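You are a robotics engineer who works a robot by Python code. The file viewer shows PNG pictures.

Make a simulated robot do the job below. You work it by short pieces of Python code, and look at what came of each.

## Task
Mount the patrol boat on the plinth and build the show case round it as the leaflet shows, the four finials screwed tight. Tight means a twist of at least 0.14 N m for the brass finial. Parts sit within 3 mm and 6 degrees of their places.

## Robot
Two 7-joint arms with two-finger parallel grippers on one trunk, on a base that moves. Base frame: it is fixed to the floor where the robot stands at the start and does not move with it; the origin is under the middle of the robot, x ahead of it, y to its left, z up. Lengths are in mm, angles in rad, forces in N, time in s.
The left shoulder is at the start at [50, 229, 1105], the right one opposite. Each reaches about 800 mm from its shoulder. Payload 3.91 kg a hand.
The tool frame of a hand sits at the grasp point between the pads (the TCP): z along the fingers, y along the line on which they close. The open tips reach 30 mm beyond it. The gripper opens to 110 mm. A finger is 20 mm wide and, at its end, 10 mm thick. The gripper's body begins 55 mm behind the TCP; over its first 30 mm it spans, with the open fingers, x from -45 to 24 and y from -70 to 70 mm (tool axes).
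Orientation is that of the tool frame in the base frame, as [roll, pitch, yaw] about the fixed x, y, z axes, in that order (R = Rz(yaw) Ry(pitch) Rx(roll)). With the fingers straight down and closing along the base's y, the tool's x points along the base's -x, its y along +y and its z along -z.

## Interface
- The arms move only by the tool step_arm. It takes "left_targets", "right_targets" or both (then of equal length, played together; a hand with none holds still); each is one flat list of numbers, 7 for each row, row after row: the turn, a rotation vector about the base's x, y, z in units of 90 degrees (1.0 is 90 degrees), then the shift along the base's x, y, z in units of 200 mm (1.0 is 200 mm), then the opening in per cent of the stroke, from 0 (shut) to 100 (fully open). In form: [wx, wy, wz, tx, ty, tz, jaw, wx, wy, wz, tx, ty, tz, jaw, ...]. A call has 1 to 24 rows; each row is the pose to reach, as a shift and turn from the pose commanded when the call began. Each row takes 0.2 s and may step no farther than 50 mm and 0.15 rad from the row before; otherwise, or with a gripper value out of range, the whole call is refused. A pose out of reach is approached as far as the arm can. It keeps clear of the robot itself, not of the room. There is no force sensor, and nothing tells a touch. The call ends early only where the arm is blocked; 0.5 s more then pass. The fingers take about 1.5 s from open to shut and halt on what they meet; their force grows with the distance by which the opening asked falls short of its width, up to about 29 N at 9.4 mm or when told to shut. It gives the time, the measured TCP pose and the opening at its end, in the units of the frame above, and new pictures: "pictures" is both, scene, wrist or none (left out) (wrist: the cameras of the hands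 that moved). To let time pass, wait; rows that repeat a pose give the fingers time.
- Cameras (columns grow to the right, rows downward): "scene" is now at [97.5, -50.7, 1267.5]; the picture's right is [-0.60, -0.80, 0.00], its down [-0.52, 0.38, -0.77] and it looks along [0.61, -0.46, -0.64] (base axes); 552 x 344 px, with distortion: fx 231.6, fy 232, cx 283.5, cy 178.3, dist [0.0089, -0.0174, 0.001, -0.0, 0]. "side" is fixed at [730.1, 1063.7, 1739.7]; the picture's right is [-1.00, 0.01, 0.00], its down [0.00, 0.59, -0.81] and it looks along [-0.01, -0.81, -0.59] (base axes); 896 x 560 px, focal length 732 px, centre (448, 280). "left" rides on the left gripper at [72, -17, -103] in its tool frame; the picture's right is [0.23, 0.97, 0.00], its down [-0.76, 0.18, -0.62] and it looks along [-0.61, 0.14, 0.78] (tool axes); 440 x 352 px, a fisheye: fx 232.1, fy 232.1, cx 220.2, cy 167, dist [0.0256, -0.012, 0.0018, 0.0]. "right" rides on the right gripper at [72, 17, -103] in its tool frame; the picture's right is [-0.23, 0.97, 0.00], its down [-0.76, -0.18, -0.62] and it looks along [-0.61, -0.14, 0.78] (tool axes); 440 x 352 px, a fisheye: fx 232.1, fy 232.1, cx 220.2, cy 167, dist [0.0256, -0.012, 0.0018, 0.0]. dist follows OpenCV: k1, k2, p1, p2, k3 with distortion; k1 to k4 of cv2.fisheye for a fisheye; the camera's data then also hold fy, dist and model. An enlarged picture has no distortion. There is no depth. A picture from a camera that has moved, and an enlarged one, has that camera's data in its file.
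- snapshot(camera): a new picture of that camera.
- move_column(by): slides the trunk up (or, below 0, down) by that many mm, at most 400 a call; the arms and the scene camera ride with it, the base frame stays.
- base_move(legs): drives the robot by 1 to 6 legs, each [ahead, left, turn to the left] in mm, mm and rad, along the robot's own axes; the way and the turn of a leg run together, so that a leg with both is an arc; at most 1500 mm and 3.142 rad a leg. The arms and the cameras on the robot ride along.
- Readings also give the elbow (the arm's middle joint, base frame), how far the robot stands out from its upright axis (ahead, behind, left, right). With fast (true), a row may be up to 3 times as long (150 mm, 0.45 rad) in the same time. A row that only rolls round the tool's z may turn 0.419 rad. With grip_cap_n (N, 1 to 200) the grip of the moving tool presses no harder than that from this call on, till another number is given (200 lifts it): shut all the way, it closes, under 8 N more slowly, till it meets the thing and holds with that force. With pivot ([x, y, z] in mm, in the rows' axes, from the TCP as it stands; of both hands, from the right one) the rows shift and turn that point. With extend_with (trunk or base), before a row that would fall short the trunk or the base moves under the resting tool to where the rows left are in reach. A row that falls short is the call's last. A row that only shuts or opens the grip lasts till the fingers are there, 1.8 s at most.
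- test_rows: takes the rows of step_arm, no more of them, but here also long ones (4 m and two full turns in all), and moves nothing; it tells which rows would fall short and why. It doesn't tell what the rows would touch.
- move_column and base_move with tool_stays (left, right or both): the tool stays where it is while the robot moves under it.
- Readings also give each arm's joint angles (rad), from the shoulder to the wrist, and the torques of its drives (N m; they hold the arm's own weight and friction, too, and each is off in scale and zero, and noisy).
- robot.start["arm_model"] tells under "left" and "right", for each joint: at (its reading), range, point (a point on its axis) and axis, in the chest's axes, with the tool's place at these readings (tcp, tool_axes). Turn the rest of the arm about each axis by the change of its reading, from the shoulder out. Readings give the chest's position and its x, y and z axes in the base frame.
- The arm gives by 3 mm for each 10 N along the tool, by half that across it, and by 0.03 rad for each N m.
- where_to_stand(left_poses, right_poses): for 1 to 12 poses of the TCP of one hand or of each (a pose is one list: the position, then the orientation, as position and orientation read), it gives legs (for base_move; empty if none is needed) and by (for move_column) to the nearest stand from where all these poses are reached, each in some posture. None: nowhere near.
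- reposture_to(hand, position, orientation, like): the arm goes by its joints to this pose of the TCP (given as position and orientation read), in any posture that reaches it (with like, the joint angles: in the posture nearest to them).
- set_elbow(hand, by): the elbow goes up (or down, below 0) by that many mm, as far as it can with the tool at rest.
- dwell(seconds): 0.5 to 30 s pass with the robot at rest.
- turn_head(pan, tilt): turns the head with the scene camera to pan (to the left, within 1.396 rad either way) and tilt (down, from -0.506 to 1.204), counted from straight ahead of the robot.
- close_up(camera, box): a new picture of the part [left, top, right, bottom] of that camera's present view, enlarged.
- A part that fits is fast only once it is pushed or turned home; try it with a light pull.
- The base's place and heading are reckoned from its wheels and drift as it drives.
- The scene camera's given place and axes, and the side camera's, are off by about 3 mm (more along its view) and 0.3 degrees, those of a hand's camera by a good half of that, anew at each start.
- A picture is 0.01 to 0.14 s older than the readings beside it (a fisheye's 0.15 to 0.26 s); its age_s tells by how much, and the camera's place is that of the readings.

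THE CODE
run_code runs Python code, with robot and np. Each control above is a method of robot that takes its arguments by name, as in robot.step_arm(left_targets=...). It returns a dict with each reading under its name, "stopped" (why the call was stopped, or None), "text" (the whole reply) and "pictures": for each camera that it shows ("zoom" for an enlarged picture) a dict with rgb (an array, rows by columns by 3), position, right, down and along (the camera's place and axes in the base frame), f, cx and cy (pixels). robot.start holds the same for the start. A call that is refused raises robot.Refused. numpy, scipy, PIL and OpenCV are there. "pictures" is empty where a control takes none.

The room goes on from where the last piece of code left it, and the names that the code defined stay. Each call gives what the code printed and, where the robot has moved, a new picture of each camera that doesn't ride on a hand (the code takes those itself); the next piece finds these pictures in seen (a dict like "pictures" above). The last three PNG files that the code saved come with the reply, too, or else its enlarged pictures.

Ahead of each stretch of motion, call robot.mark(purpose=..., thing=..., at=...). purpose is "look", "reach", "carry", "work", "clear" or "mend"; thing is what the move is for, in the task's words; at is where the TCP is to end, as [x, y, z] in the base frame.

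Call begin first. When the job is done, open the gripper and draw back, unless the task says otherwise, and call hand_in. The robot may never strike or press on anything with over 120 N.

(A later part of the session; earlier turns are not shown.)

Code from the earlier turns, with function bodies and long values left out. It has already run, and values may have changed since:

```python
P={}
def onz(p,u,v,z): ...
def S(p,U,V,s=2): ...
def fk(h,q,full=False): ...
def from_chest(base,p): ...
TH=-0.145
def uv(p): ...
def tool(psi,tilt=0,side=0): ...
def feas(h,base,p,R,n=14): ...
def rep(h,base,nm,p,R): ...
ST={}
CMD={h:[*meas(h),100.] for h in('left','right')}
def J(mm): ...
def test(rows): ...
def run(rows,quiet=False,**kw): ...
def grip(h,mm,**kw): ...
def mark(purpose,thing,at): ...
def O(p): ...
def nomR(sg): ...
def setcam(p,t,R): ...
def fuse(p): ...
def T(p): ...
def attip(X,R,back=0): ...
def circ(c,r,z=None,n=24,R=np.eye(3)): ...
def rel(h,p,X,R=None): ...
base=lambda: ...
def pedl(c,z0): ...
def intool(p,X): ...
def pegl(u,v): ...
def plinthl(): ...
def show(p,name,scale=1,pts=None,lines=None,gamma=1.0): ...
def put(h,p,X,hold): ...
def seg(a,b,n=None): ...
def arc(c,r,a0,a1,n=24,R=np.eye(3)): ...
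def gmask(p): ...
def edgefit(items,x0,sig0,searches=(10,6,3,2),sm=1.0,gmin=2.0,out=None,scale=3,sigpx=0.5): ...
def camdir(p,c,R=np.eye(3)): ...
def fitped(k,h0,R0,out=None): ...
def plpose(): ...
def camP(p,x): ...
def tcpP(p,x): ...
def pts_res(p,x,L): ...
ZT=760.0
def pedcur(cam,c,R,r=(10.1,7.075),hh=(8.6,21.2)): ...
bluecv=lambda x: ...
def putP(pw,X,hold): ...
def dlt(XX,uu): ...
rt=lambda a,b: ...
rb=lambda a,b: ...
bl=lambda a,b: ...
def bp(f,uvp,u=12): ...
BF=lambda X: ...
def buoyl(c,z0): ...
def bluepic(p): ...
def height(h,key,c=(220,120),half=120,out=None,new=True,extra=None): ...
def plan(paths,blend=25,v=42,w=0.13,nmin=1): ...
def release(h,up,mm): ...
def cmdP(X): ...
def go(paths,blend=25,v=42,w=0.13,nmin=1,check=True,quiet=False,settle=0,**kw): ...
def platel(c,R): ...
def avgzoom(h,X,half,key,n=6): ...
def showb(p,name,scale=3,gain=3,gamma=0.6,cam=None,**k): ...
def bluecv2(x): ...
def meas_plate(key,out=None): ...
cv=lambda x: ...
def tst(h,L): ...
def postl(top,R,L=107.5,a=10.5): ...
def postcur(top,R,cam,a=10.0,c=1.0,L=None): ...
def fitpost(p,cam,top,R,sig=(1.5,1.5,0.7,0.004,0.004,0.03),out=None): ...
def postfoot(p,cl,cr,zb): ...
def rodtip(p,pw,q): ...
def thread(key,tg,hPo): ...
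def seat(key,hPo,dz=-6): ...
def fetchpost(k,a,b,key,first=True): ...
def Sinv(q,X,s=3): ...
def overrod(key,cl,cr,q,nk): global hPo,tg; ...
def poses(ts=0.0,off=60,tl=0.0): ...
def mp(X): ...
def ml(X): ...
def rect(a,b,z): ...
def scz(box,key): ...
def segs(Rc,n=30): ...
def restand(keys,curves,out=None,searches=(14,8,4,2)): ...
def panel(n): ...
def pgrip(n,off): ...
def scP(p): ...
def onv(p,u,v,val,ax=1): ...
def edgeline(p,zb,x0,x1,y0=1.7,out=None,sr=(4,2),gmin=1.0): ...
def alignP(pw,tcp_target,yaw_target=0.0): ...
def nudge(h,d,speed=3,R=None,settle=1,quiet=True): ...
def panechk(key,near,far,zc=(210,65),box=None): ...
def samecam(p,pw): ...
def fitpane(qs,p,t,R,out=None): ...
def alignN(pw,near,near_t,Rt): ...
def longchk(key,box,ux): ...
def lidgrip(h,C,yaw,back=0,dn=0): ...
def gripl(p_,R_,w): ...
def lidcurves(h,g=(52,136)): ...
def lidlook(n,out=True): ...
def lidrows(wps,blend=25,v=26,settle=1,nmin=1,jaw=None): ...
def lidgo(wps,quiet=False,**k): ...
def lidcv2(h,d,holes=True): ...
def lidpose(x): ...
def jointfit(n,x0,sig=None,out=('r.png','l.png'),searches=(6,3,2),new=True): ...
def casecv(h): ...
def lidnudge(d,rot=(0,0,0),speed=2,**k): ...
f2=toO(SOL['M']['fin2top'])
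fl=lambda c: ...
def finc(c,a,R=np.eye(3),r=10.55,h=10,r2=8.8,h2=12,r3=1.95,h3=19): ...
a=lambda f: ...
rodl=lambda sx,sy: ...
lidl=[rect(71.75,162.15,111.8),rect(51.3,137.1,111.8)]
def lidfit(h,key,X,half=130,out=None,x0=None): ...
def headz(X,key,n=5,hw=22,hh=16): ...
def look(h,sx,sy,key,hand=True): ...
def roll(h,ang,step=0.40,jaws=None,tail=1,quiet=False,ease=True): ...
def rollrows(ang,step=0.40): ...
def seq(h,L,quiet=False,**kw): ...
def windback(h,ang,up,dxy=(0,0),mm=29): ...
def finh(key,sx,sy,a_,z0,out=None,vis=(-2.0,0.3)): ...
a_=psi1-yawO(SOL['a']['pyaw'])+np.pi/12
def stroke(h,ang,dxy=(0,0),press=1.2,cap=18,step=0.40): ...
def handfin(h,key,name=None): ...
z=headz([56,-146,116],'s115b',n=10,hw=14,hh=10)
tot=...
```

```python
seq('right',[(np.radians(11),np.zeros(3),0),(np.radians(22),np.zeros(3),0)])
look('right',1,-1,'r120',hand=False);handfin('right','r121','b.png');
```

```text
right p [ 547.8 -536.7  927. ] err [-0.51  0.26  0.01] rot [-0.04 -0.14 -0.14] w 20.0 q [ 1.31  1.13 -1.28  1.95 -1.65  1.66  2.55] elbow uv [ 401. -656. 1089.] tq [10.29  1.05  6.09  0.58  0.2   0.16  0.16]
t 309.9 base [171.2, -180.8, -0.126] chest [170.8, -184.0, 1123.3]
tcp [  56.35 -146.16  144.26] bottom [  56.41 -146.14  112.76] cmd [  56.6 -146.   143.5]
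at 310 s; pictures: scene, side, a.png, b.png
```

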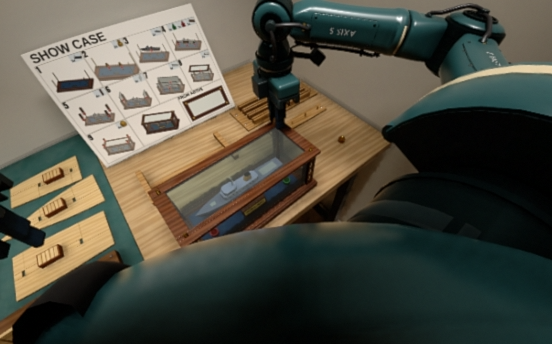

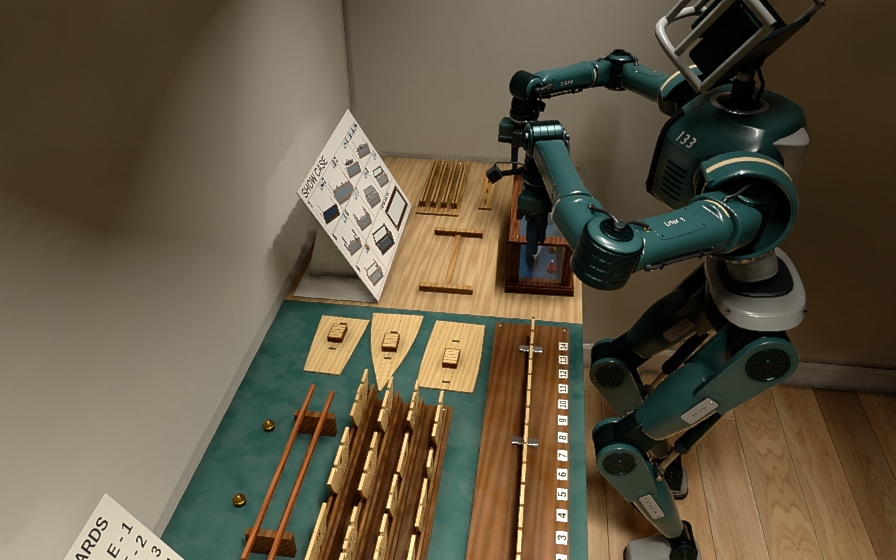

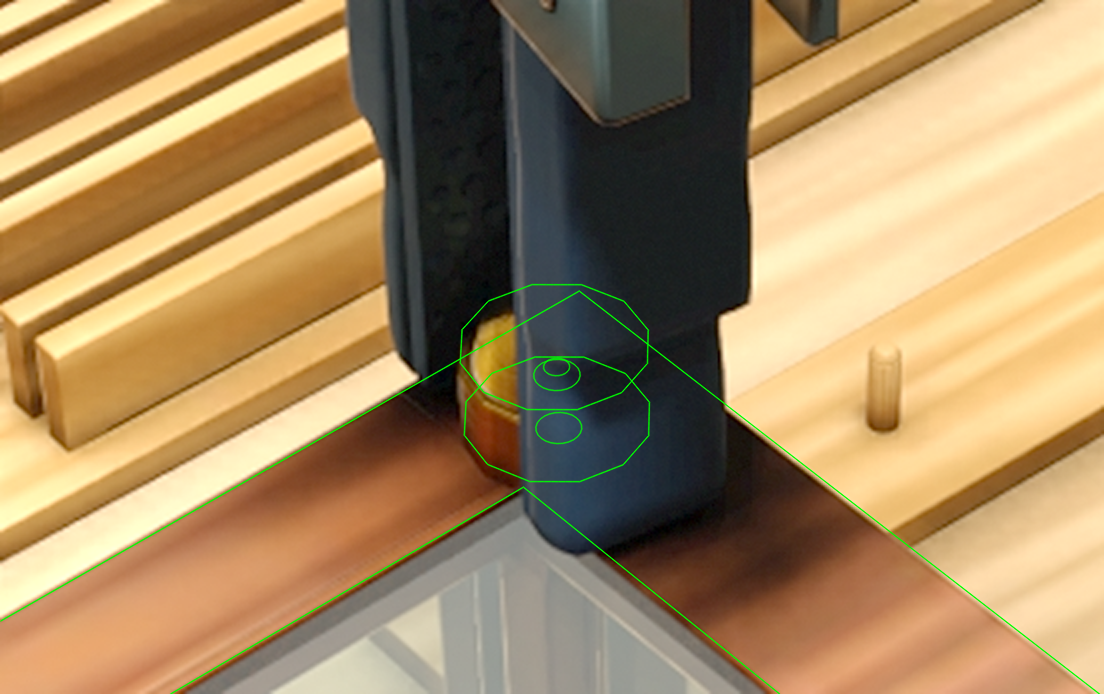

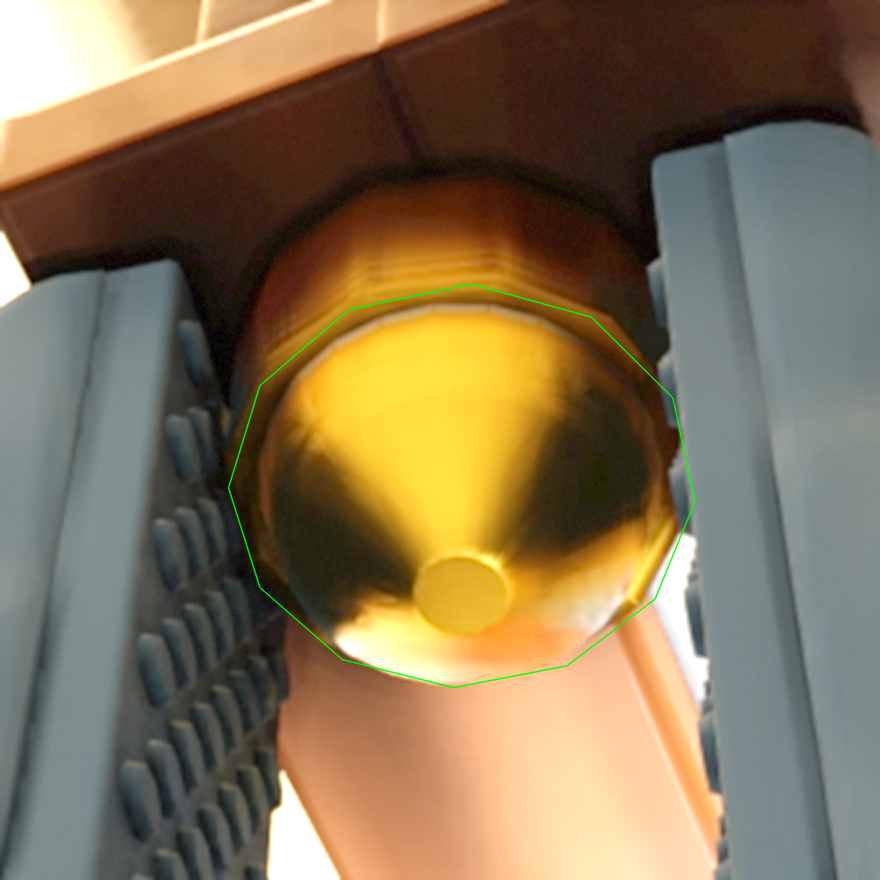

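```python
seq('right',[(np.radians(5),np.zeros(3),0),(np.radians(5),np.zeros(3),0),(np.radians(14),np.zeros(3),0)],grip_cap_n=200)
handfin('right','r122','b.png');
```

```text
right p [ 547.8 -536.7  927. ] err [-0.51  0.26  0.01] rot [ 0.07 -0.22  0.51] w 19.2 q [ 1.31  1.13 -1.27  1.95 -1.65  1.67  2.78] elbow uv [ 399. -655. 1089.] tq [10.24  1.09  6.19  0.76  0.15 -0.01  0.33]
t 310.9 base [171.2, -180.8, -0.126] chest [170.9, -184.0, 1123.2]
at 311 s; pictures: scene, side, b.png
```

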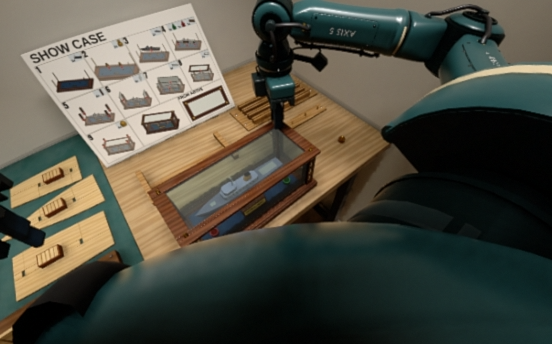

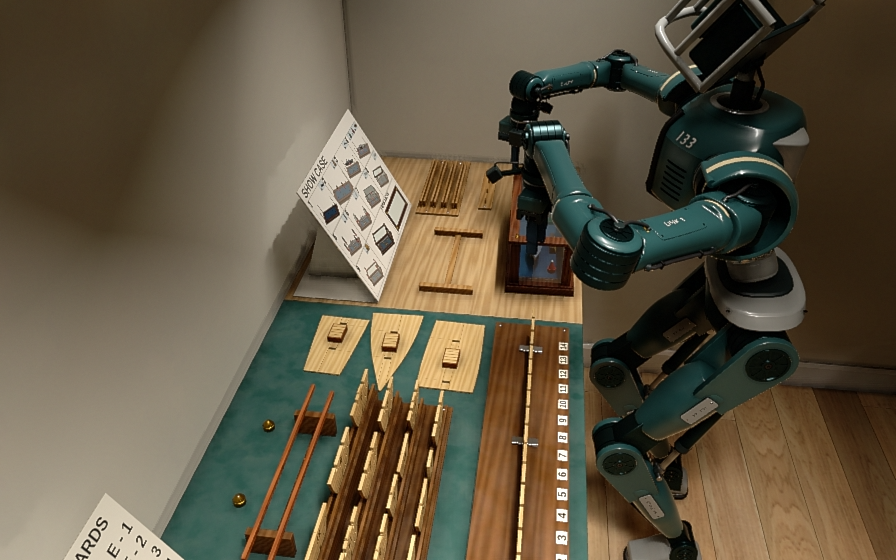

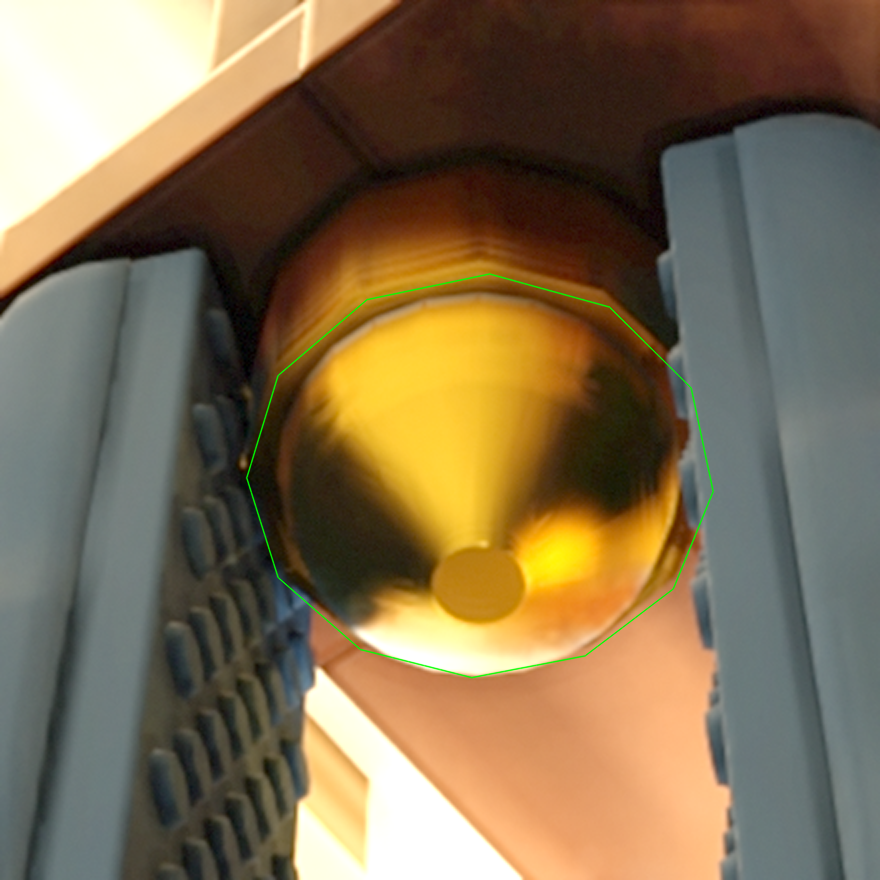

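```python
seq('right',[(np.radians(10),np.zeros(3),0)])
handfin('right','r123','b.png');
```

```text
right p [ 547.9 -536.7  927. ] err [-0.41  0.26  0.01] rot [ 0.03 -0.23  0.14] w 19.2 q [ 1.3   1.13 -1.26  1.95 -1.66  1.67  2.96] elbow uv [ 400. -655. 1087.] tq [10.32  0.98  6.32  0.76  0.07  0.06  0.33]
t 311.5 base [171.2, -180.8, -0.126] chest [170.9, -184.0, 1123.2]
at 311 s; pictures: scene, side, b.png
```

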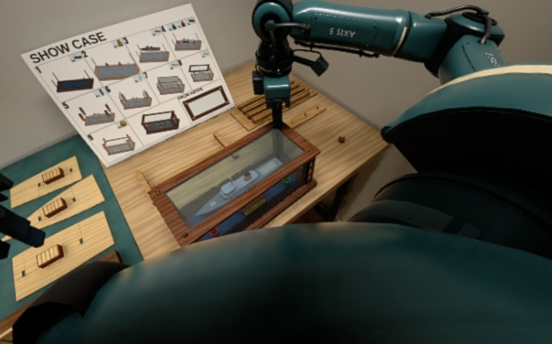

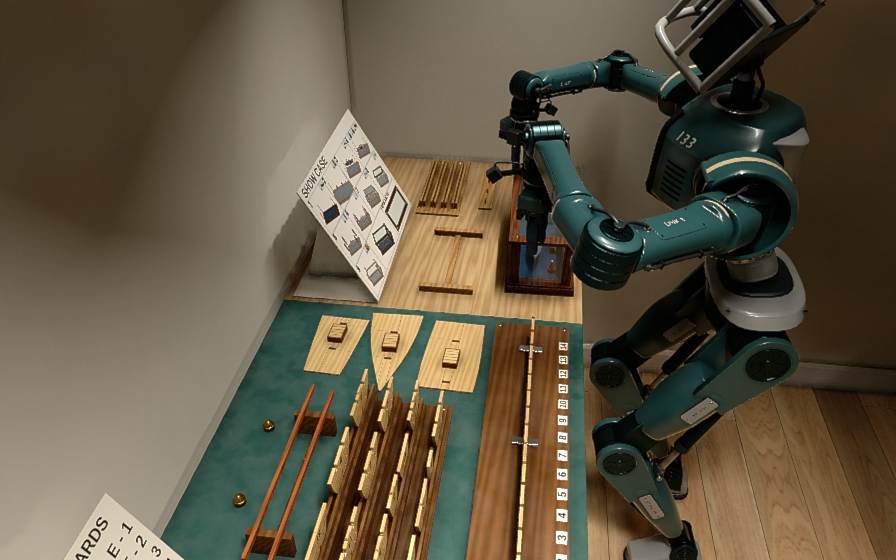

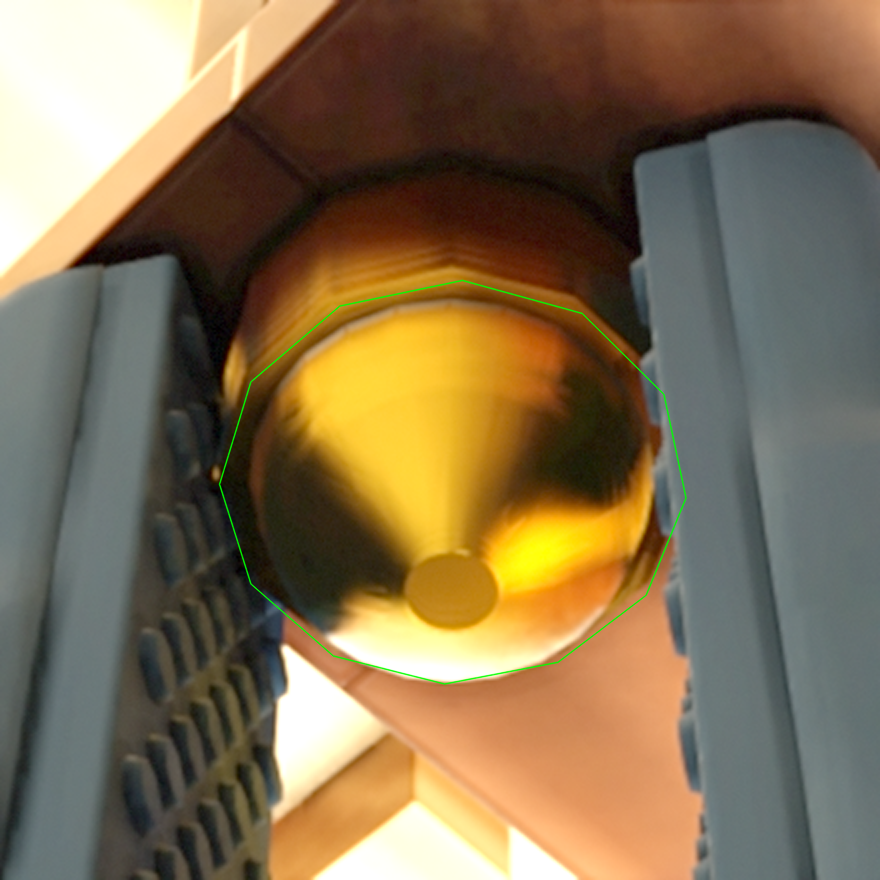

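```python
g2=np.array([f2[0]+1,f2[1]-0.8,ZT+32])
for dz in(0,25,100,170):
    rep('right',base(),'f2+%d'%dz,g2+[0,0,dz],tool(TH+0.3))
rep('right',base(),'f1',np.array([463,-650,792.]),tool(TH+0.27))
for q_ in feas('right',base(),g2,tool(TH+0.3)): print(q_,uv(from_chest(base(),fk('right',q_,True)[2][3])).round())
print(uv(g2))
```

```text
right f2+0 d=432 margin 0.81 [ 1.16  1.5  -1.59  1.7  -1.66  1.15 -0.06] elbow v -693..-637 z 994..1232
right f2+25 d=425 margin 0.78 [ 1.36  1.53 -1.72  1.74 -1.64  1.21 -0.06] elbow v -694..-690 z 1067..1119
right f2+100 d=410 margin 0.63 [ 0.11  1.63 -0.29  1.8  -1.55  1.38 -0.07] elbow v -696..-682 z 1033..1139
right f2+170 d=409 margin 0.63 [ 0.05  1.85 -0.19  1.81 -1.33  1.37 -0.11] elbow v -696..-684 z 1104..1206
right f1 d=385 margin 0.60 [ 0.61  1.45 -1.01  1.91 -1.81  1.24  0.22] elbow v -691..-647 z 956..1109
[ 0.93  1.5  -1.35  1.7  -1.68  1.17 -0.06] [ 291. -693. 1101.]
[ 1.16  1.5  -1.59  1.7  -1.66  1.15 -0.06] [ 293. -693. 1106.]
[ 0.41  1.47 -0.78  1.7  -1.72  1.22 -0.07] [ 285. -692. 1088.]
[ 0.9   1.5  -1.31  1.7  -1.68  1.17 -0.06] [ 290. -693. 1101.]
[ 0.45  1.47 -0.82  1.7  -1.71  1.22 -0.07] [ 285. -692. 1089.]
[ 0.26  1.45 -0.6   1.7  -1.74  1.25 -0.07] [ 282. -692. 1080.]
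[-0.02  1.34 -0.22  1.7  -1.84  1.37 -0.1 ] [ 272. -686. 1048.]
[ 0.98  1.5  -1.4   1.7  -1.67  1.16 -0.06] [ 291. -693. 1102.]
[ 1.67  1.49 -2.13  1.7  -1.63  1.11 -0.06] [ 298. -692. 1117.]
[ 1.28  1.5  -1.71  1.7  -1.66  1.14 -0.06] [ 294. -693. 1108.]
[ 0.99  1.5  -1.41  1.7  -1.67  1.16 -0.06] [ 291. -693. 1103.]
[ 0.34  1.46 -0.7   1.7  -1.73  1.23 -0.07] [ 284. -692. 1085.]
[-0.02  1.34 -0.23  1.7  -1.84  1.37 -0.1 ] [ 272. -686. 1048.]
[ 0.15  1.43 -0.47  1.7  -1.76  1.28 -0.08] [ 279. -691. 1073.]
[ 562.77 -647.08  792.  ]
at 311 s; pictures: none, as the robot has not moved
```

```python
c0=CMD['right'][0].copy();R0=CMD['right'][1];psi0=np.arctan2(R0[1,0],R0[0,0]);psi1=TH+0.70;print(psi0,psi1-psi0)
mark('clear','brass finial',c0+[0,0,40])
grip('right',32,quiet=True)
hov=g2+[0,0,25];mark('reach','brass finial',g2)
a=lambda f:tool(psi0+f*(psi1-psi0))
m1=c0+[0,0,38];m2=c0*0.35+hov*0.65;m2[2]=c0[2]+35;m3=hov+[0,0,90]
wp=[(m1,a(0.16),None,30),(m2,a(0.58),None,42),(m3,a(0.8),None,42),(hov,a(1),None,30)]
rows=plan({'right':wp},blend=25,w=0.149);n=len(rows['right']);print(n,test(rows))
for p_,R_,j in rows['right']: print(uv(p_).round(),round(np.degrees(np.arctan2(R_[1,0],R_[0,0])-TH)),'cam',uv(p_+R_@[100,17,-100]).round())
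if n<24: rows['right']+=[rows['right'][-1]]
run(rows)
p=avgzoom('right',[g2[0],g2[1],770],40,'r124',n=4)
showb(p,'a.png',3,1.3,0.7,lines=fl(g2))
```

```text
-2.2944395102393202 2.8494395102393204
22 every row is in reach
[ 620. -452.  931.] -120 cam [ 555. -530. 1031.]
[ 620. -452.  942.] -113 cam [ 565. -538. 1042.]
[ 620. -453.  954.] -105 cam [ 578. -545. 1054.]
[ 619. -458.  962.] -96 cam [ 591. -555. 1062.]
[ 615. -469.  965.] -88 cam [ 602. -570. 1065.]
[ 610. -485.  964.] -79 cam [ 613. -587. 1064.]
[ 606. -501.  964.] -71 cam [ 623. -601. 1064.]
[ 601. -516.  963.] -62 cam [ 633. -613. 1063.]
[ 597. -532.  963.] -54 cam [ 642. -623. 1063.]
[ 592. -548.  963.] -45 cam [ 650. -631. 1063.]
[ 587. -563.  962.] -37 cam [ 657. -637. 1062.]
[ 583. -579.  958.] -28 cam [ 663. -642. 1058.]
[ 578. -595.  949.] -20 cam [ 666. -645. 1049.]
[ 573. -611.  936.] -12 cam [ 668. -648. 1036.]
[ 569. -627.  923.] -3 cam [ 668. -649. 1023.]
[ 565. -640.  908.] 5 cam [ 666. -648. 1008.]
[ 563. -647.  889.] 14 cam [ 664. -639.  989.]
[ 563. -647.  866.] 22 cam [ 662. -625.  966.]
[ 563. -647.  843.] 31 cam [ 657. -610.  943.]
[ 563. -647.  827.] 37 cam [ 653. -601.  927.]
[ 563. -647.  819.] 39 cam [ 651. -597.  919.]
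[ 563. -647.  817.] 40 cam [ 650. -596.  917.]
right p [ 462.2 -722.5  817.6] err [-1.17 -0.89  0.6 ] rot [ 0.15  0.36 -0.29] w 32.7 q [ 1.    1.53 -1.34  1.74 -1.65  1.24 -0.46] elbow uv [ 284. -696. 1109.] tq [ 6.32  6.07  5.78  0.9   0.03 -0.11  0.13]
t 316.8 base [171.2, -180.8, -0.126] chest [170.8, -184.0, 1123.2]
at 317 s; pictures: scene, side, a.png
```

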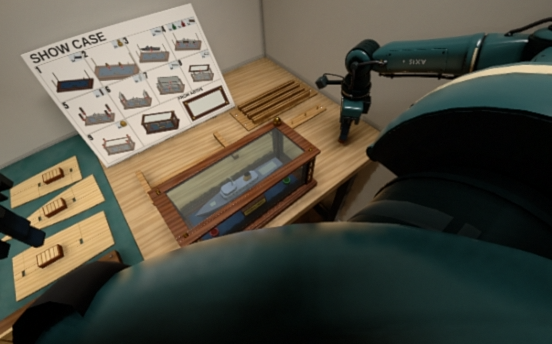

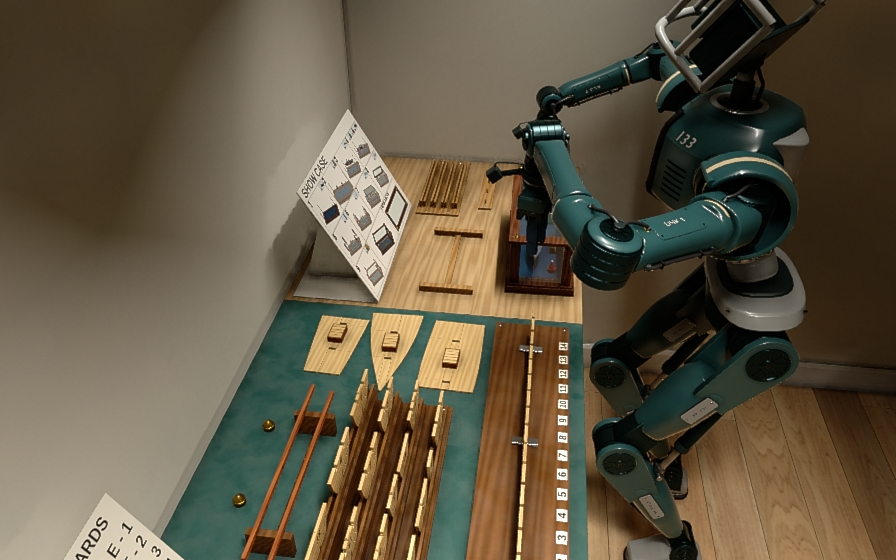

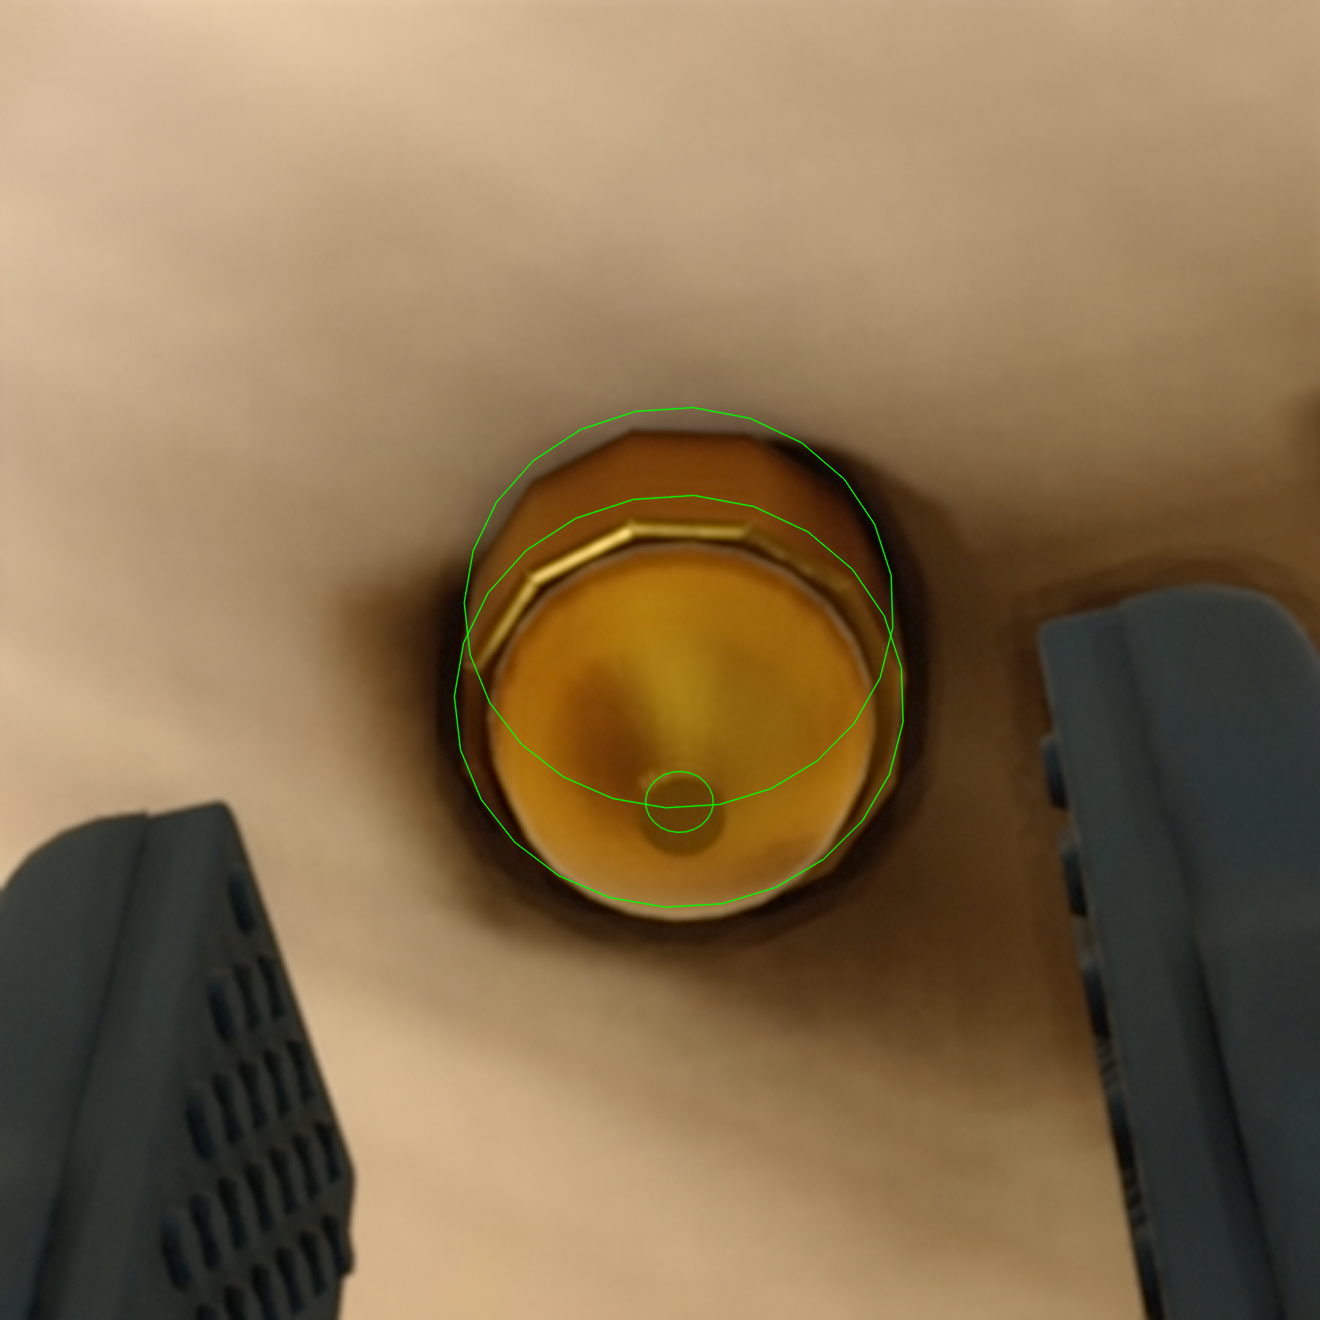

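```python
def finmeas(key,tipuv,verts,z0=760,s=3):
    q=O(P[key]);V=np.array([onz(*S(q,U,V_,s),z0+10) for U,V_ in verts]);tip=onz(*S(q,*tipuv,s),z0+19)
    d=V[:,:2]-tip[:2];an=np.arctan2(d[:,1],d[:,0]);a0=np.angle(np.exp(12j*an).mean())/12
    t,R=P[key]['tcp'];psi=np.arctan2(R[1,0],R[0,0]);dl=(a0+np.pi/12-psi+np.pi/12)%(np.pi/6)-np.pi/12
    print('tip',tip,'tcp',t,'radii',np.hypot(*d.T),'flat turn deg %.1f'%np.degrees(dl));return tip,psi+dl,t
tip,psg,t=finmeas('r124',(682,816),[(632,527),(750,531),(534,580),(473,665)])
gp=CMD['right'][0]+(tip-t)*[1,1,0];gp[2]=ZT+32;print(gp,np.degrees(psg))
go({'right':[(gp,tool(psg),J(30),20)]},settle=1)
def fincen(h,key,name='a.png'):
    p=handfin(h,key,name);return p
fincen('right','r125');
```

```text
tip [ 462.74 -721.96  779.  ] tcp [ 462.72 -721.94  817.87] radii [ 9.85  9.88  9.73 10.01] flat turn deg -15.0
[ 463.39 -721.63  792.  ] 16.50004816849432
right p [ 462.1 -722.7  792.8] err [-1.29 -1.07  0.8 ] rot [0.3  0.33 0.06] w 30.6 q [ 0.95  1.5  -1.36  1.7  -1.67  1.18 -0.2 ] elbow uv [ 290. -691. 1102.] tq [ 6.58  5.8   5.74  0.58  0.04 -0.13  0.09]
t 317.7 base [171.2, -180.8, -0.126] chest [170.9, -184.0, 1123.2]
at 318 s; pictures: scene, side, a.png
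```

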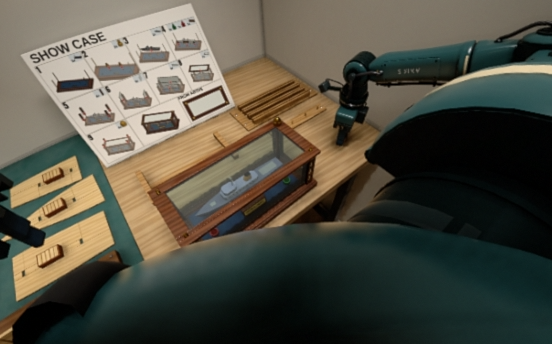

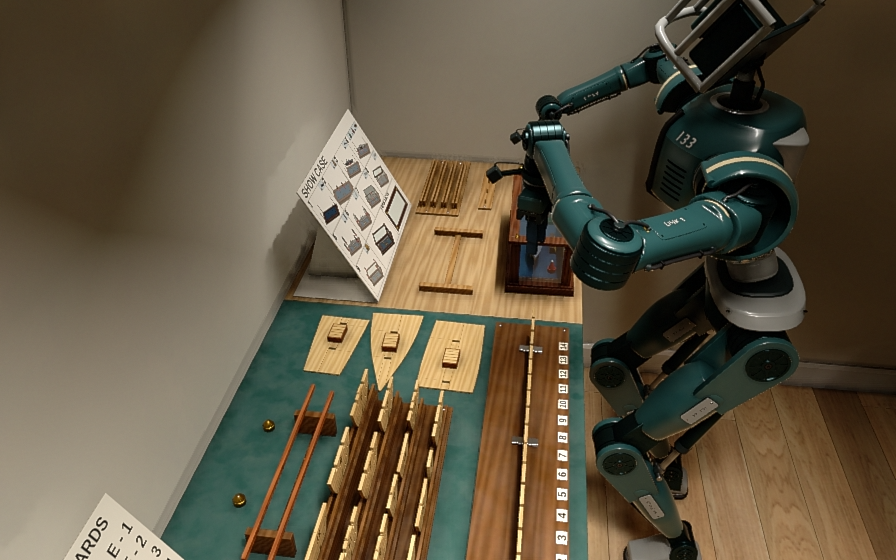

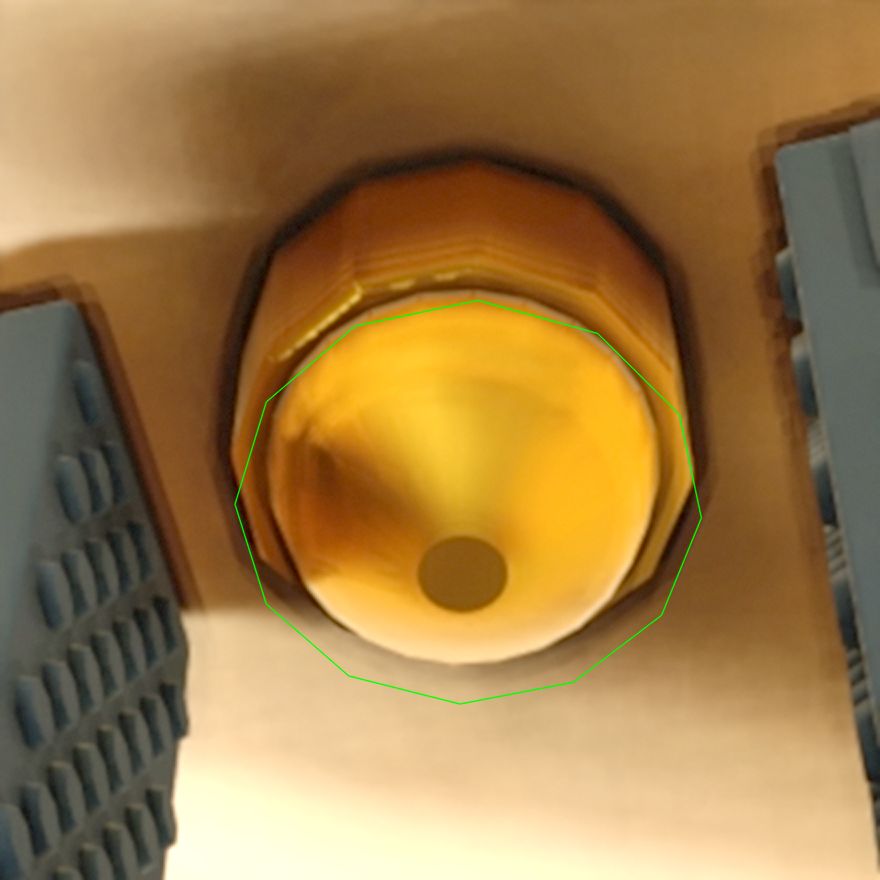

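```python
qt=T(P['r125']);print(P['r125']['tcp'][0],[onz(*S(qt,462,573,2),z) for z in(13,13.8)])
o=onz(*S(qt,462,573,2),13.5);R_=CMD['right'][1]
d=R_@np.array([o[0],o[1],0.9]);print(d)
seq('right',[(0,d,CMD['right'][2]),(0,d,CMD['right'][2]),(0,d,0)],grip_cap_n=20)
handfin('right','r126','a.png');
```

```text
[ 462.51 -722.24  793.18] [array([ 2.11,  0.17, 13.  ]), array([ 1.62,  0.07, 13.8 ])]
[ 1.76  0.41 -0.9 ]
right p [ 463.7 -720.5  792.5] err [-1.45  0.72  1.4 ] rot [0.3  0.33 0.11] w 19.9 q [ 0.95  1.49 -1.36  1.7  -1.67  1.18 -0.2 ] elbow uv [ 290. -692. 1102.] tq [ 7.07  6.11  6.03  1.06  0.09 -0.05  0.11]
t 319.1 base [171.2, -180.8, -0.126] chest [170.8, -184.0, 1123.2]
at 319 s; pictures: scene, side, a.png
```

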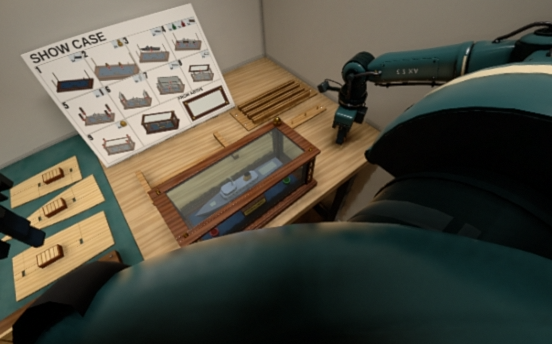

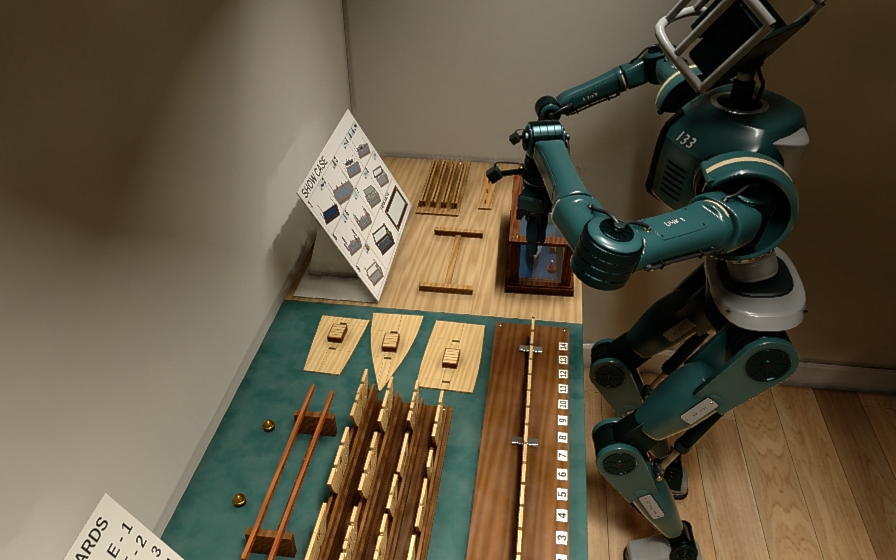

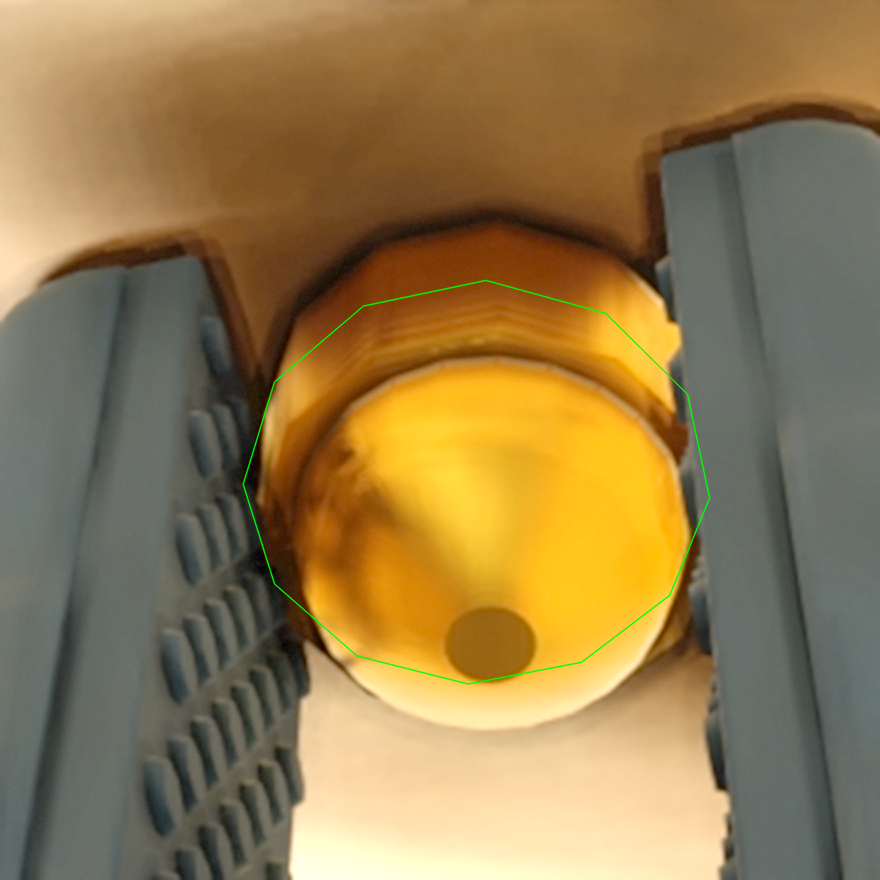

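```python
qt=T(P['r126']);print(P['r126']['tcp'][0],[onz(*S(qt,491,645,2),z) for z in(11,12,13)])
def finfit(key,x0,out=None,a0=np.pi/12):
    p=P[key];cam=T(p)
    def cv(x):
        c=np.array([x[0],x[1],x[2]]);o=[np.array(circ(c-[0,0,19],1.95,n=30))]
        an=np.radians(np.r_[np.linspace(-60,60,20)]);o.append(c+np.c_[8.85*np.cos(an),8.85*np.sin(an),-11.2+0*an])
        an=np.radians(np.r_[np.linspace(130,230,20)]);o.append(c+np.c_[8.6*np.cos(an),8.6*np.sin(an),-12.2+0*an])
        for k in(-2,-1,0):
            a1=a0+k*np.pi/6;o.append(np.linspace(c+[10.35*np.cos(a1),10.35*np.sin(a1),0],c+[10.35*np.cos(a1+np.pi/6),10.35*np.sin(a1+np.pi/6),0],10)[1:-1])
        return o
    x,sd=edgefit([(p,lambda x:cam,cv,False)],x0,[2,2,2],searches=(6,3),out=[out],scale=2);print(key,'finial bottom in tool',x,sd);return x
finfit('r126',[-1.5,0,31],'a.png');finfit('r125',[1.5,0,32.5],'b.png');finfit('r99',[0,0,31.5],'c.png');
```

```text
[ 464.66 -721.05  792.53] [array([-1.29,  0.29, 11.  ]), array([-1.94,  0.15, 12.  ]), array([-2.59,  0.01, 13.  ])]
n 90 mad px 0.89
r126 finial bottom in tool [ 1.22  0.74 26.14] [0.08 0.03 0.14]
n 84 mad px 0.39
r125 finial bottom in tool [-0.36 -0.36 35.87] [0.06 0.02 0.12]
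n 75 mad px 0.26
r99 finial bottom in tool [-0.42  0.08 30.97] [0.07 0.02 0.13]
at 319 s; pictures: a.png, b.png, c.png
```

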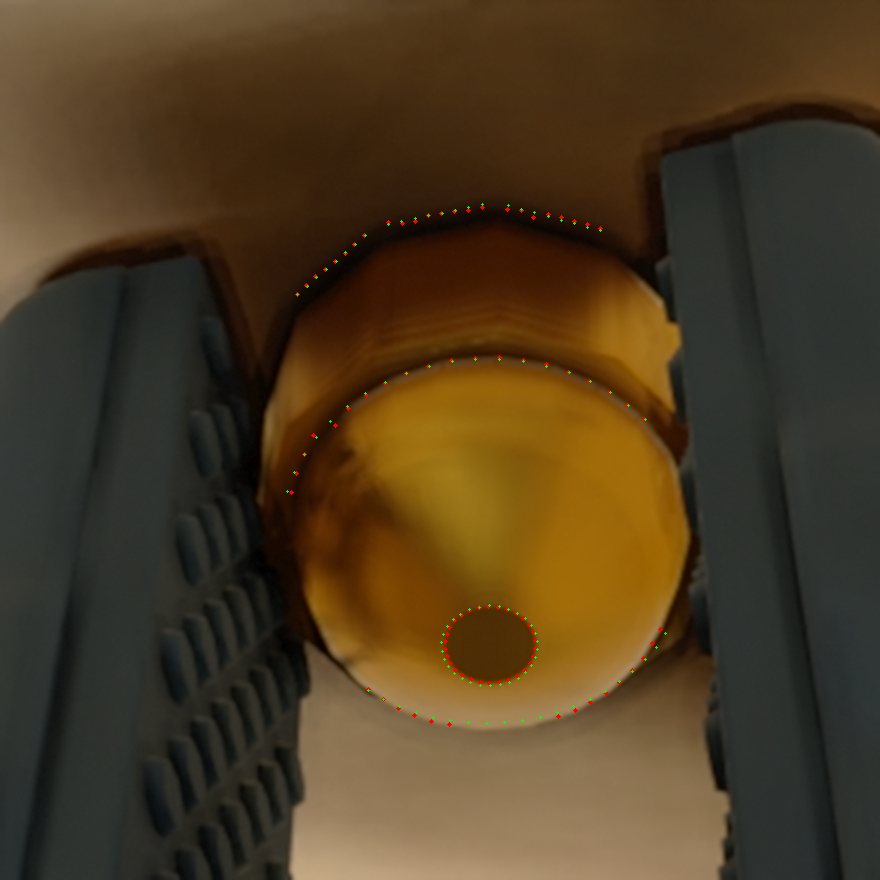

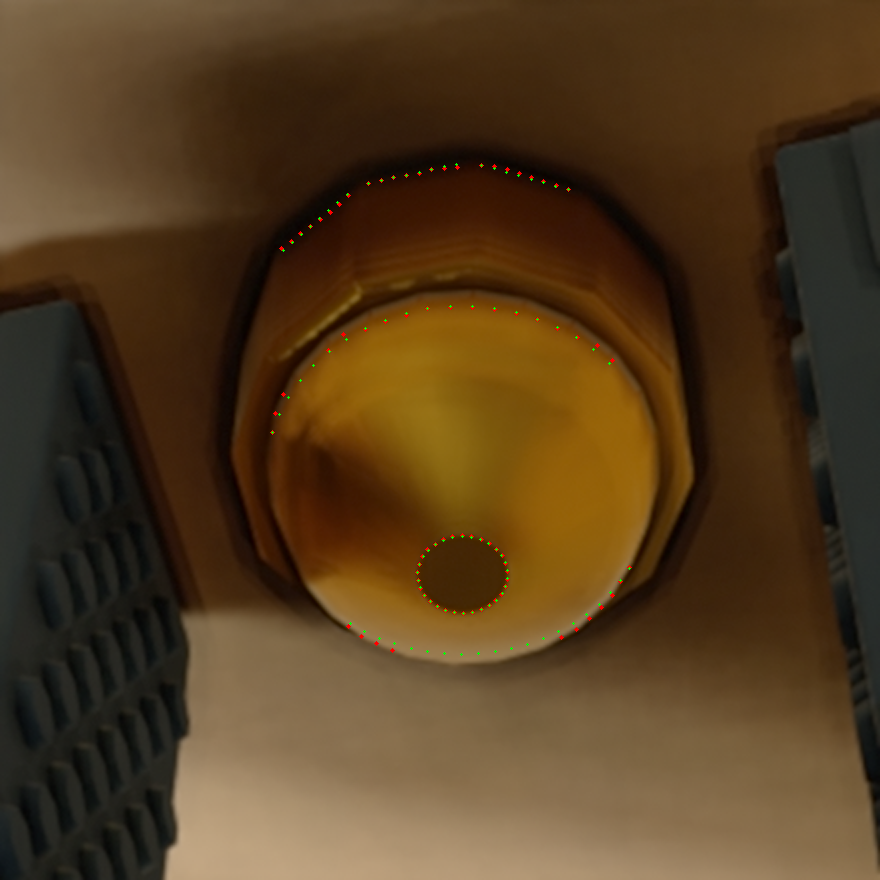

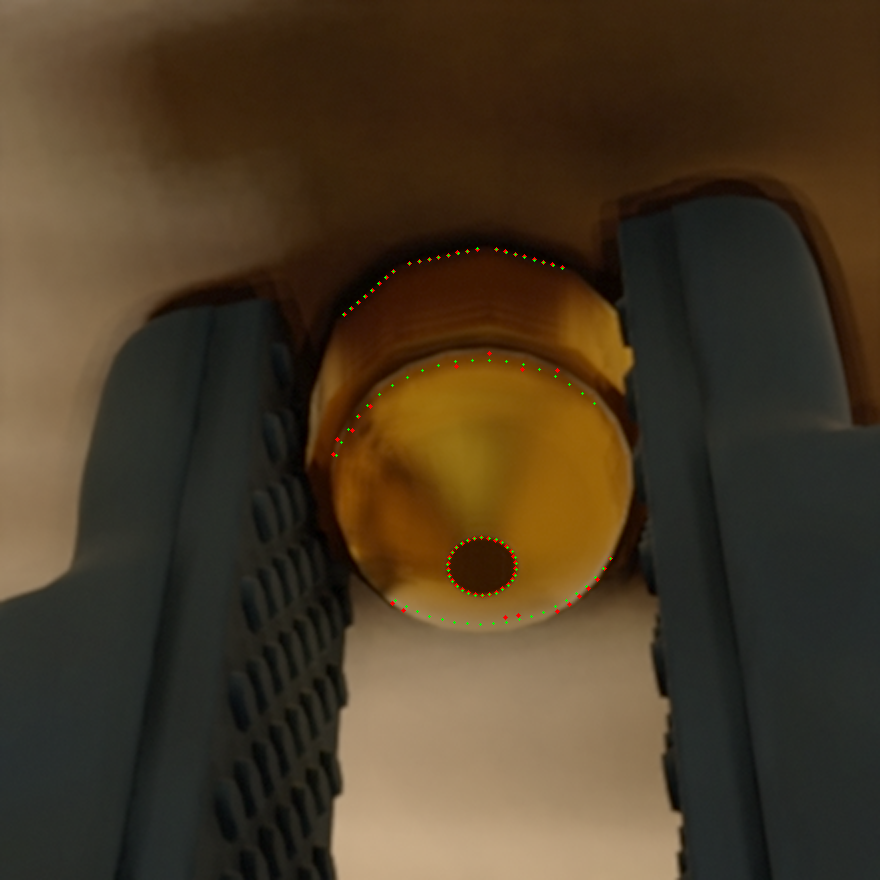

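```python
hold=np.array([-2.5,0,32.]);Rh=tool(TH+0.62)
c0=CMD['right'][0].copy();hov=cmdP([-56,-146,120.3+22])-Rh@hold
mark('carry','brass finial',cmdP([-56,-146,114.3])-Rh@hold)
m1=c0+[0,0,110];m2=c0*0.55+hov*0.45;m2[2]=hov[2]+14
wp=[(c0+[0,0,20],None,None,30),(m1,None,None,42),(m2,None,None,42),(hov+[0,0,6]+0.15*(m2-hov)*[1,1,0],Rh,None,42),(hov,Rh,None,25)]
rows=plan({'right':wp},blend=30);print(test(rows))
for p_,R_,j in rows['right']: print(uv(p_).round())
rows['right']+=[rows['right'][-1]];run(rows)
def look2(h,sx,sy,key,hold):
    p=avgzoom(h,cmdP([56*sx,146*sy,118]),32,key,n=4);t,R=tcpP(p,np.zeros(6));b=t+R@hold
    print('tcp',t,'bottom',b,'cmd',plpose()[1].T@(CMD[h][0]-plpose()[0]))
    z=headz([56*sx,146*sy,128],'s'+key);a_=np.arctan2(R[1,0],R[0,0])+np.pi/12
    showb(z,'a.png',2,1.8,0.6,cam=scP(z),lines=rodl(sx,sy)+lidl+finc(b,a_,r=10.35)[:2])
    showb(p,'b.png',3,2,0.6,cam=camP(p,np.zeros(6)),lines=rodl(sx,sy)+lidl)
look2('right',-1,-1,'r127',hold)
```

```text
every row is in reach
[ 564. -646.  802.]
[ 564. -646.  834.]
[ 564. -646.  876.]
[ 560. -631.  913.]
[ 551. -599.  940.]
[ 542. -566.  963.]
[ 530. -527.  969.]
[ 519. -487.  965.]
[ 512. -464.  961.]
[ 510. -457.  958.]
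[ 510. -455.  958.]
right p [ 437.7 -523.   957.8] err [-0.9   0.58  0.01] rot [ 0.13  0.32 -0.06] w 19.9 q [ 1.16  1.4  -1.04  2.36 -1.52  1.71  0.34] elbow uv [ 324. -685. 1102.] tq [ 6.98  2.49  5.12  0.36  0.08 -0.02  0.07]
t 321.6 base [171.2, -180.8, -0.126] chest [170.8, -184.0, 1123.2]
tcp [ -55.   -143.92  174.19] bottom [ -57.24 -145.19  142.2 ] cmd [ -53.91 -144.62  174.3 ]
at 322 s; pictures: scene, side, a.png, b.png
```

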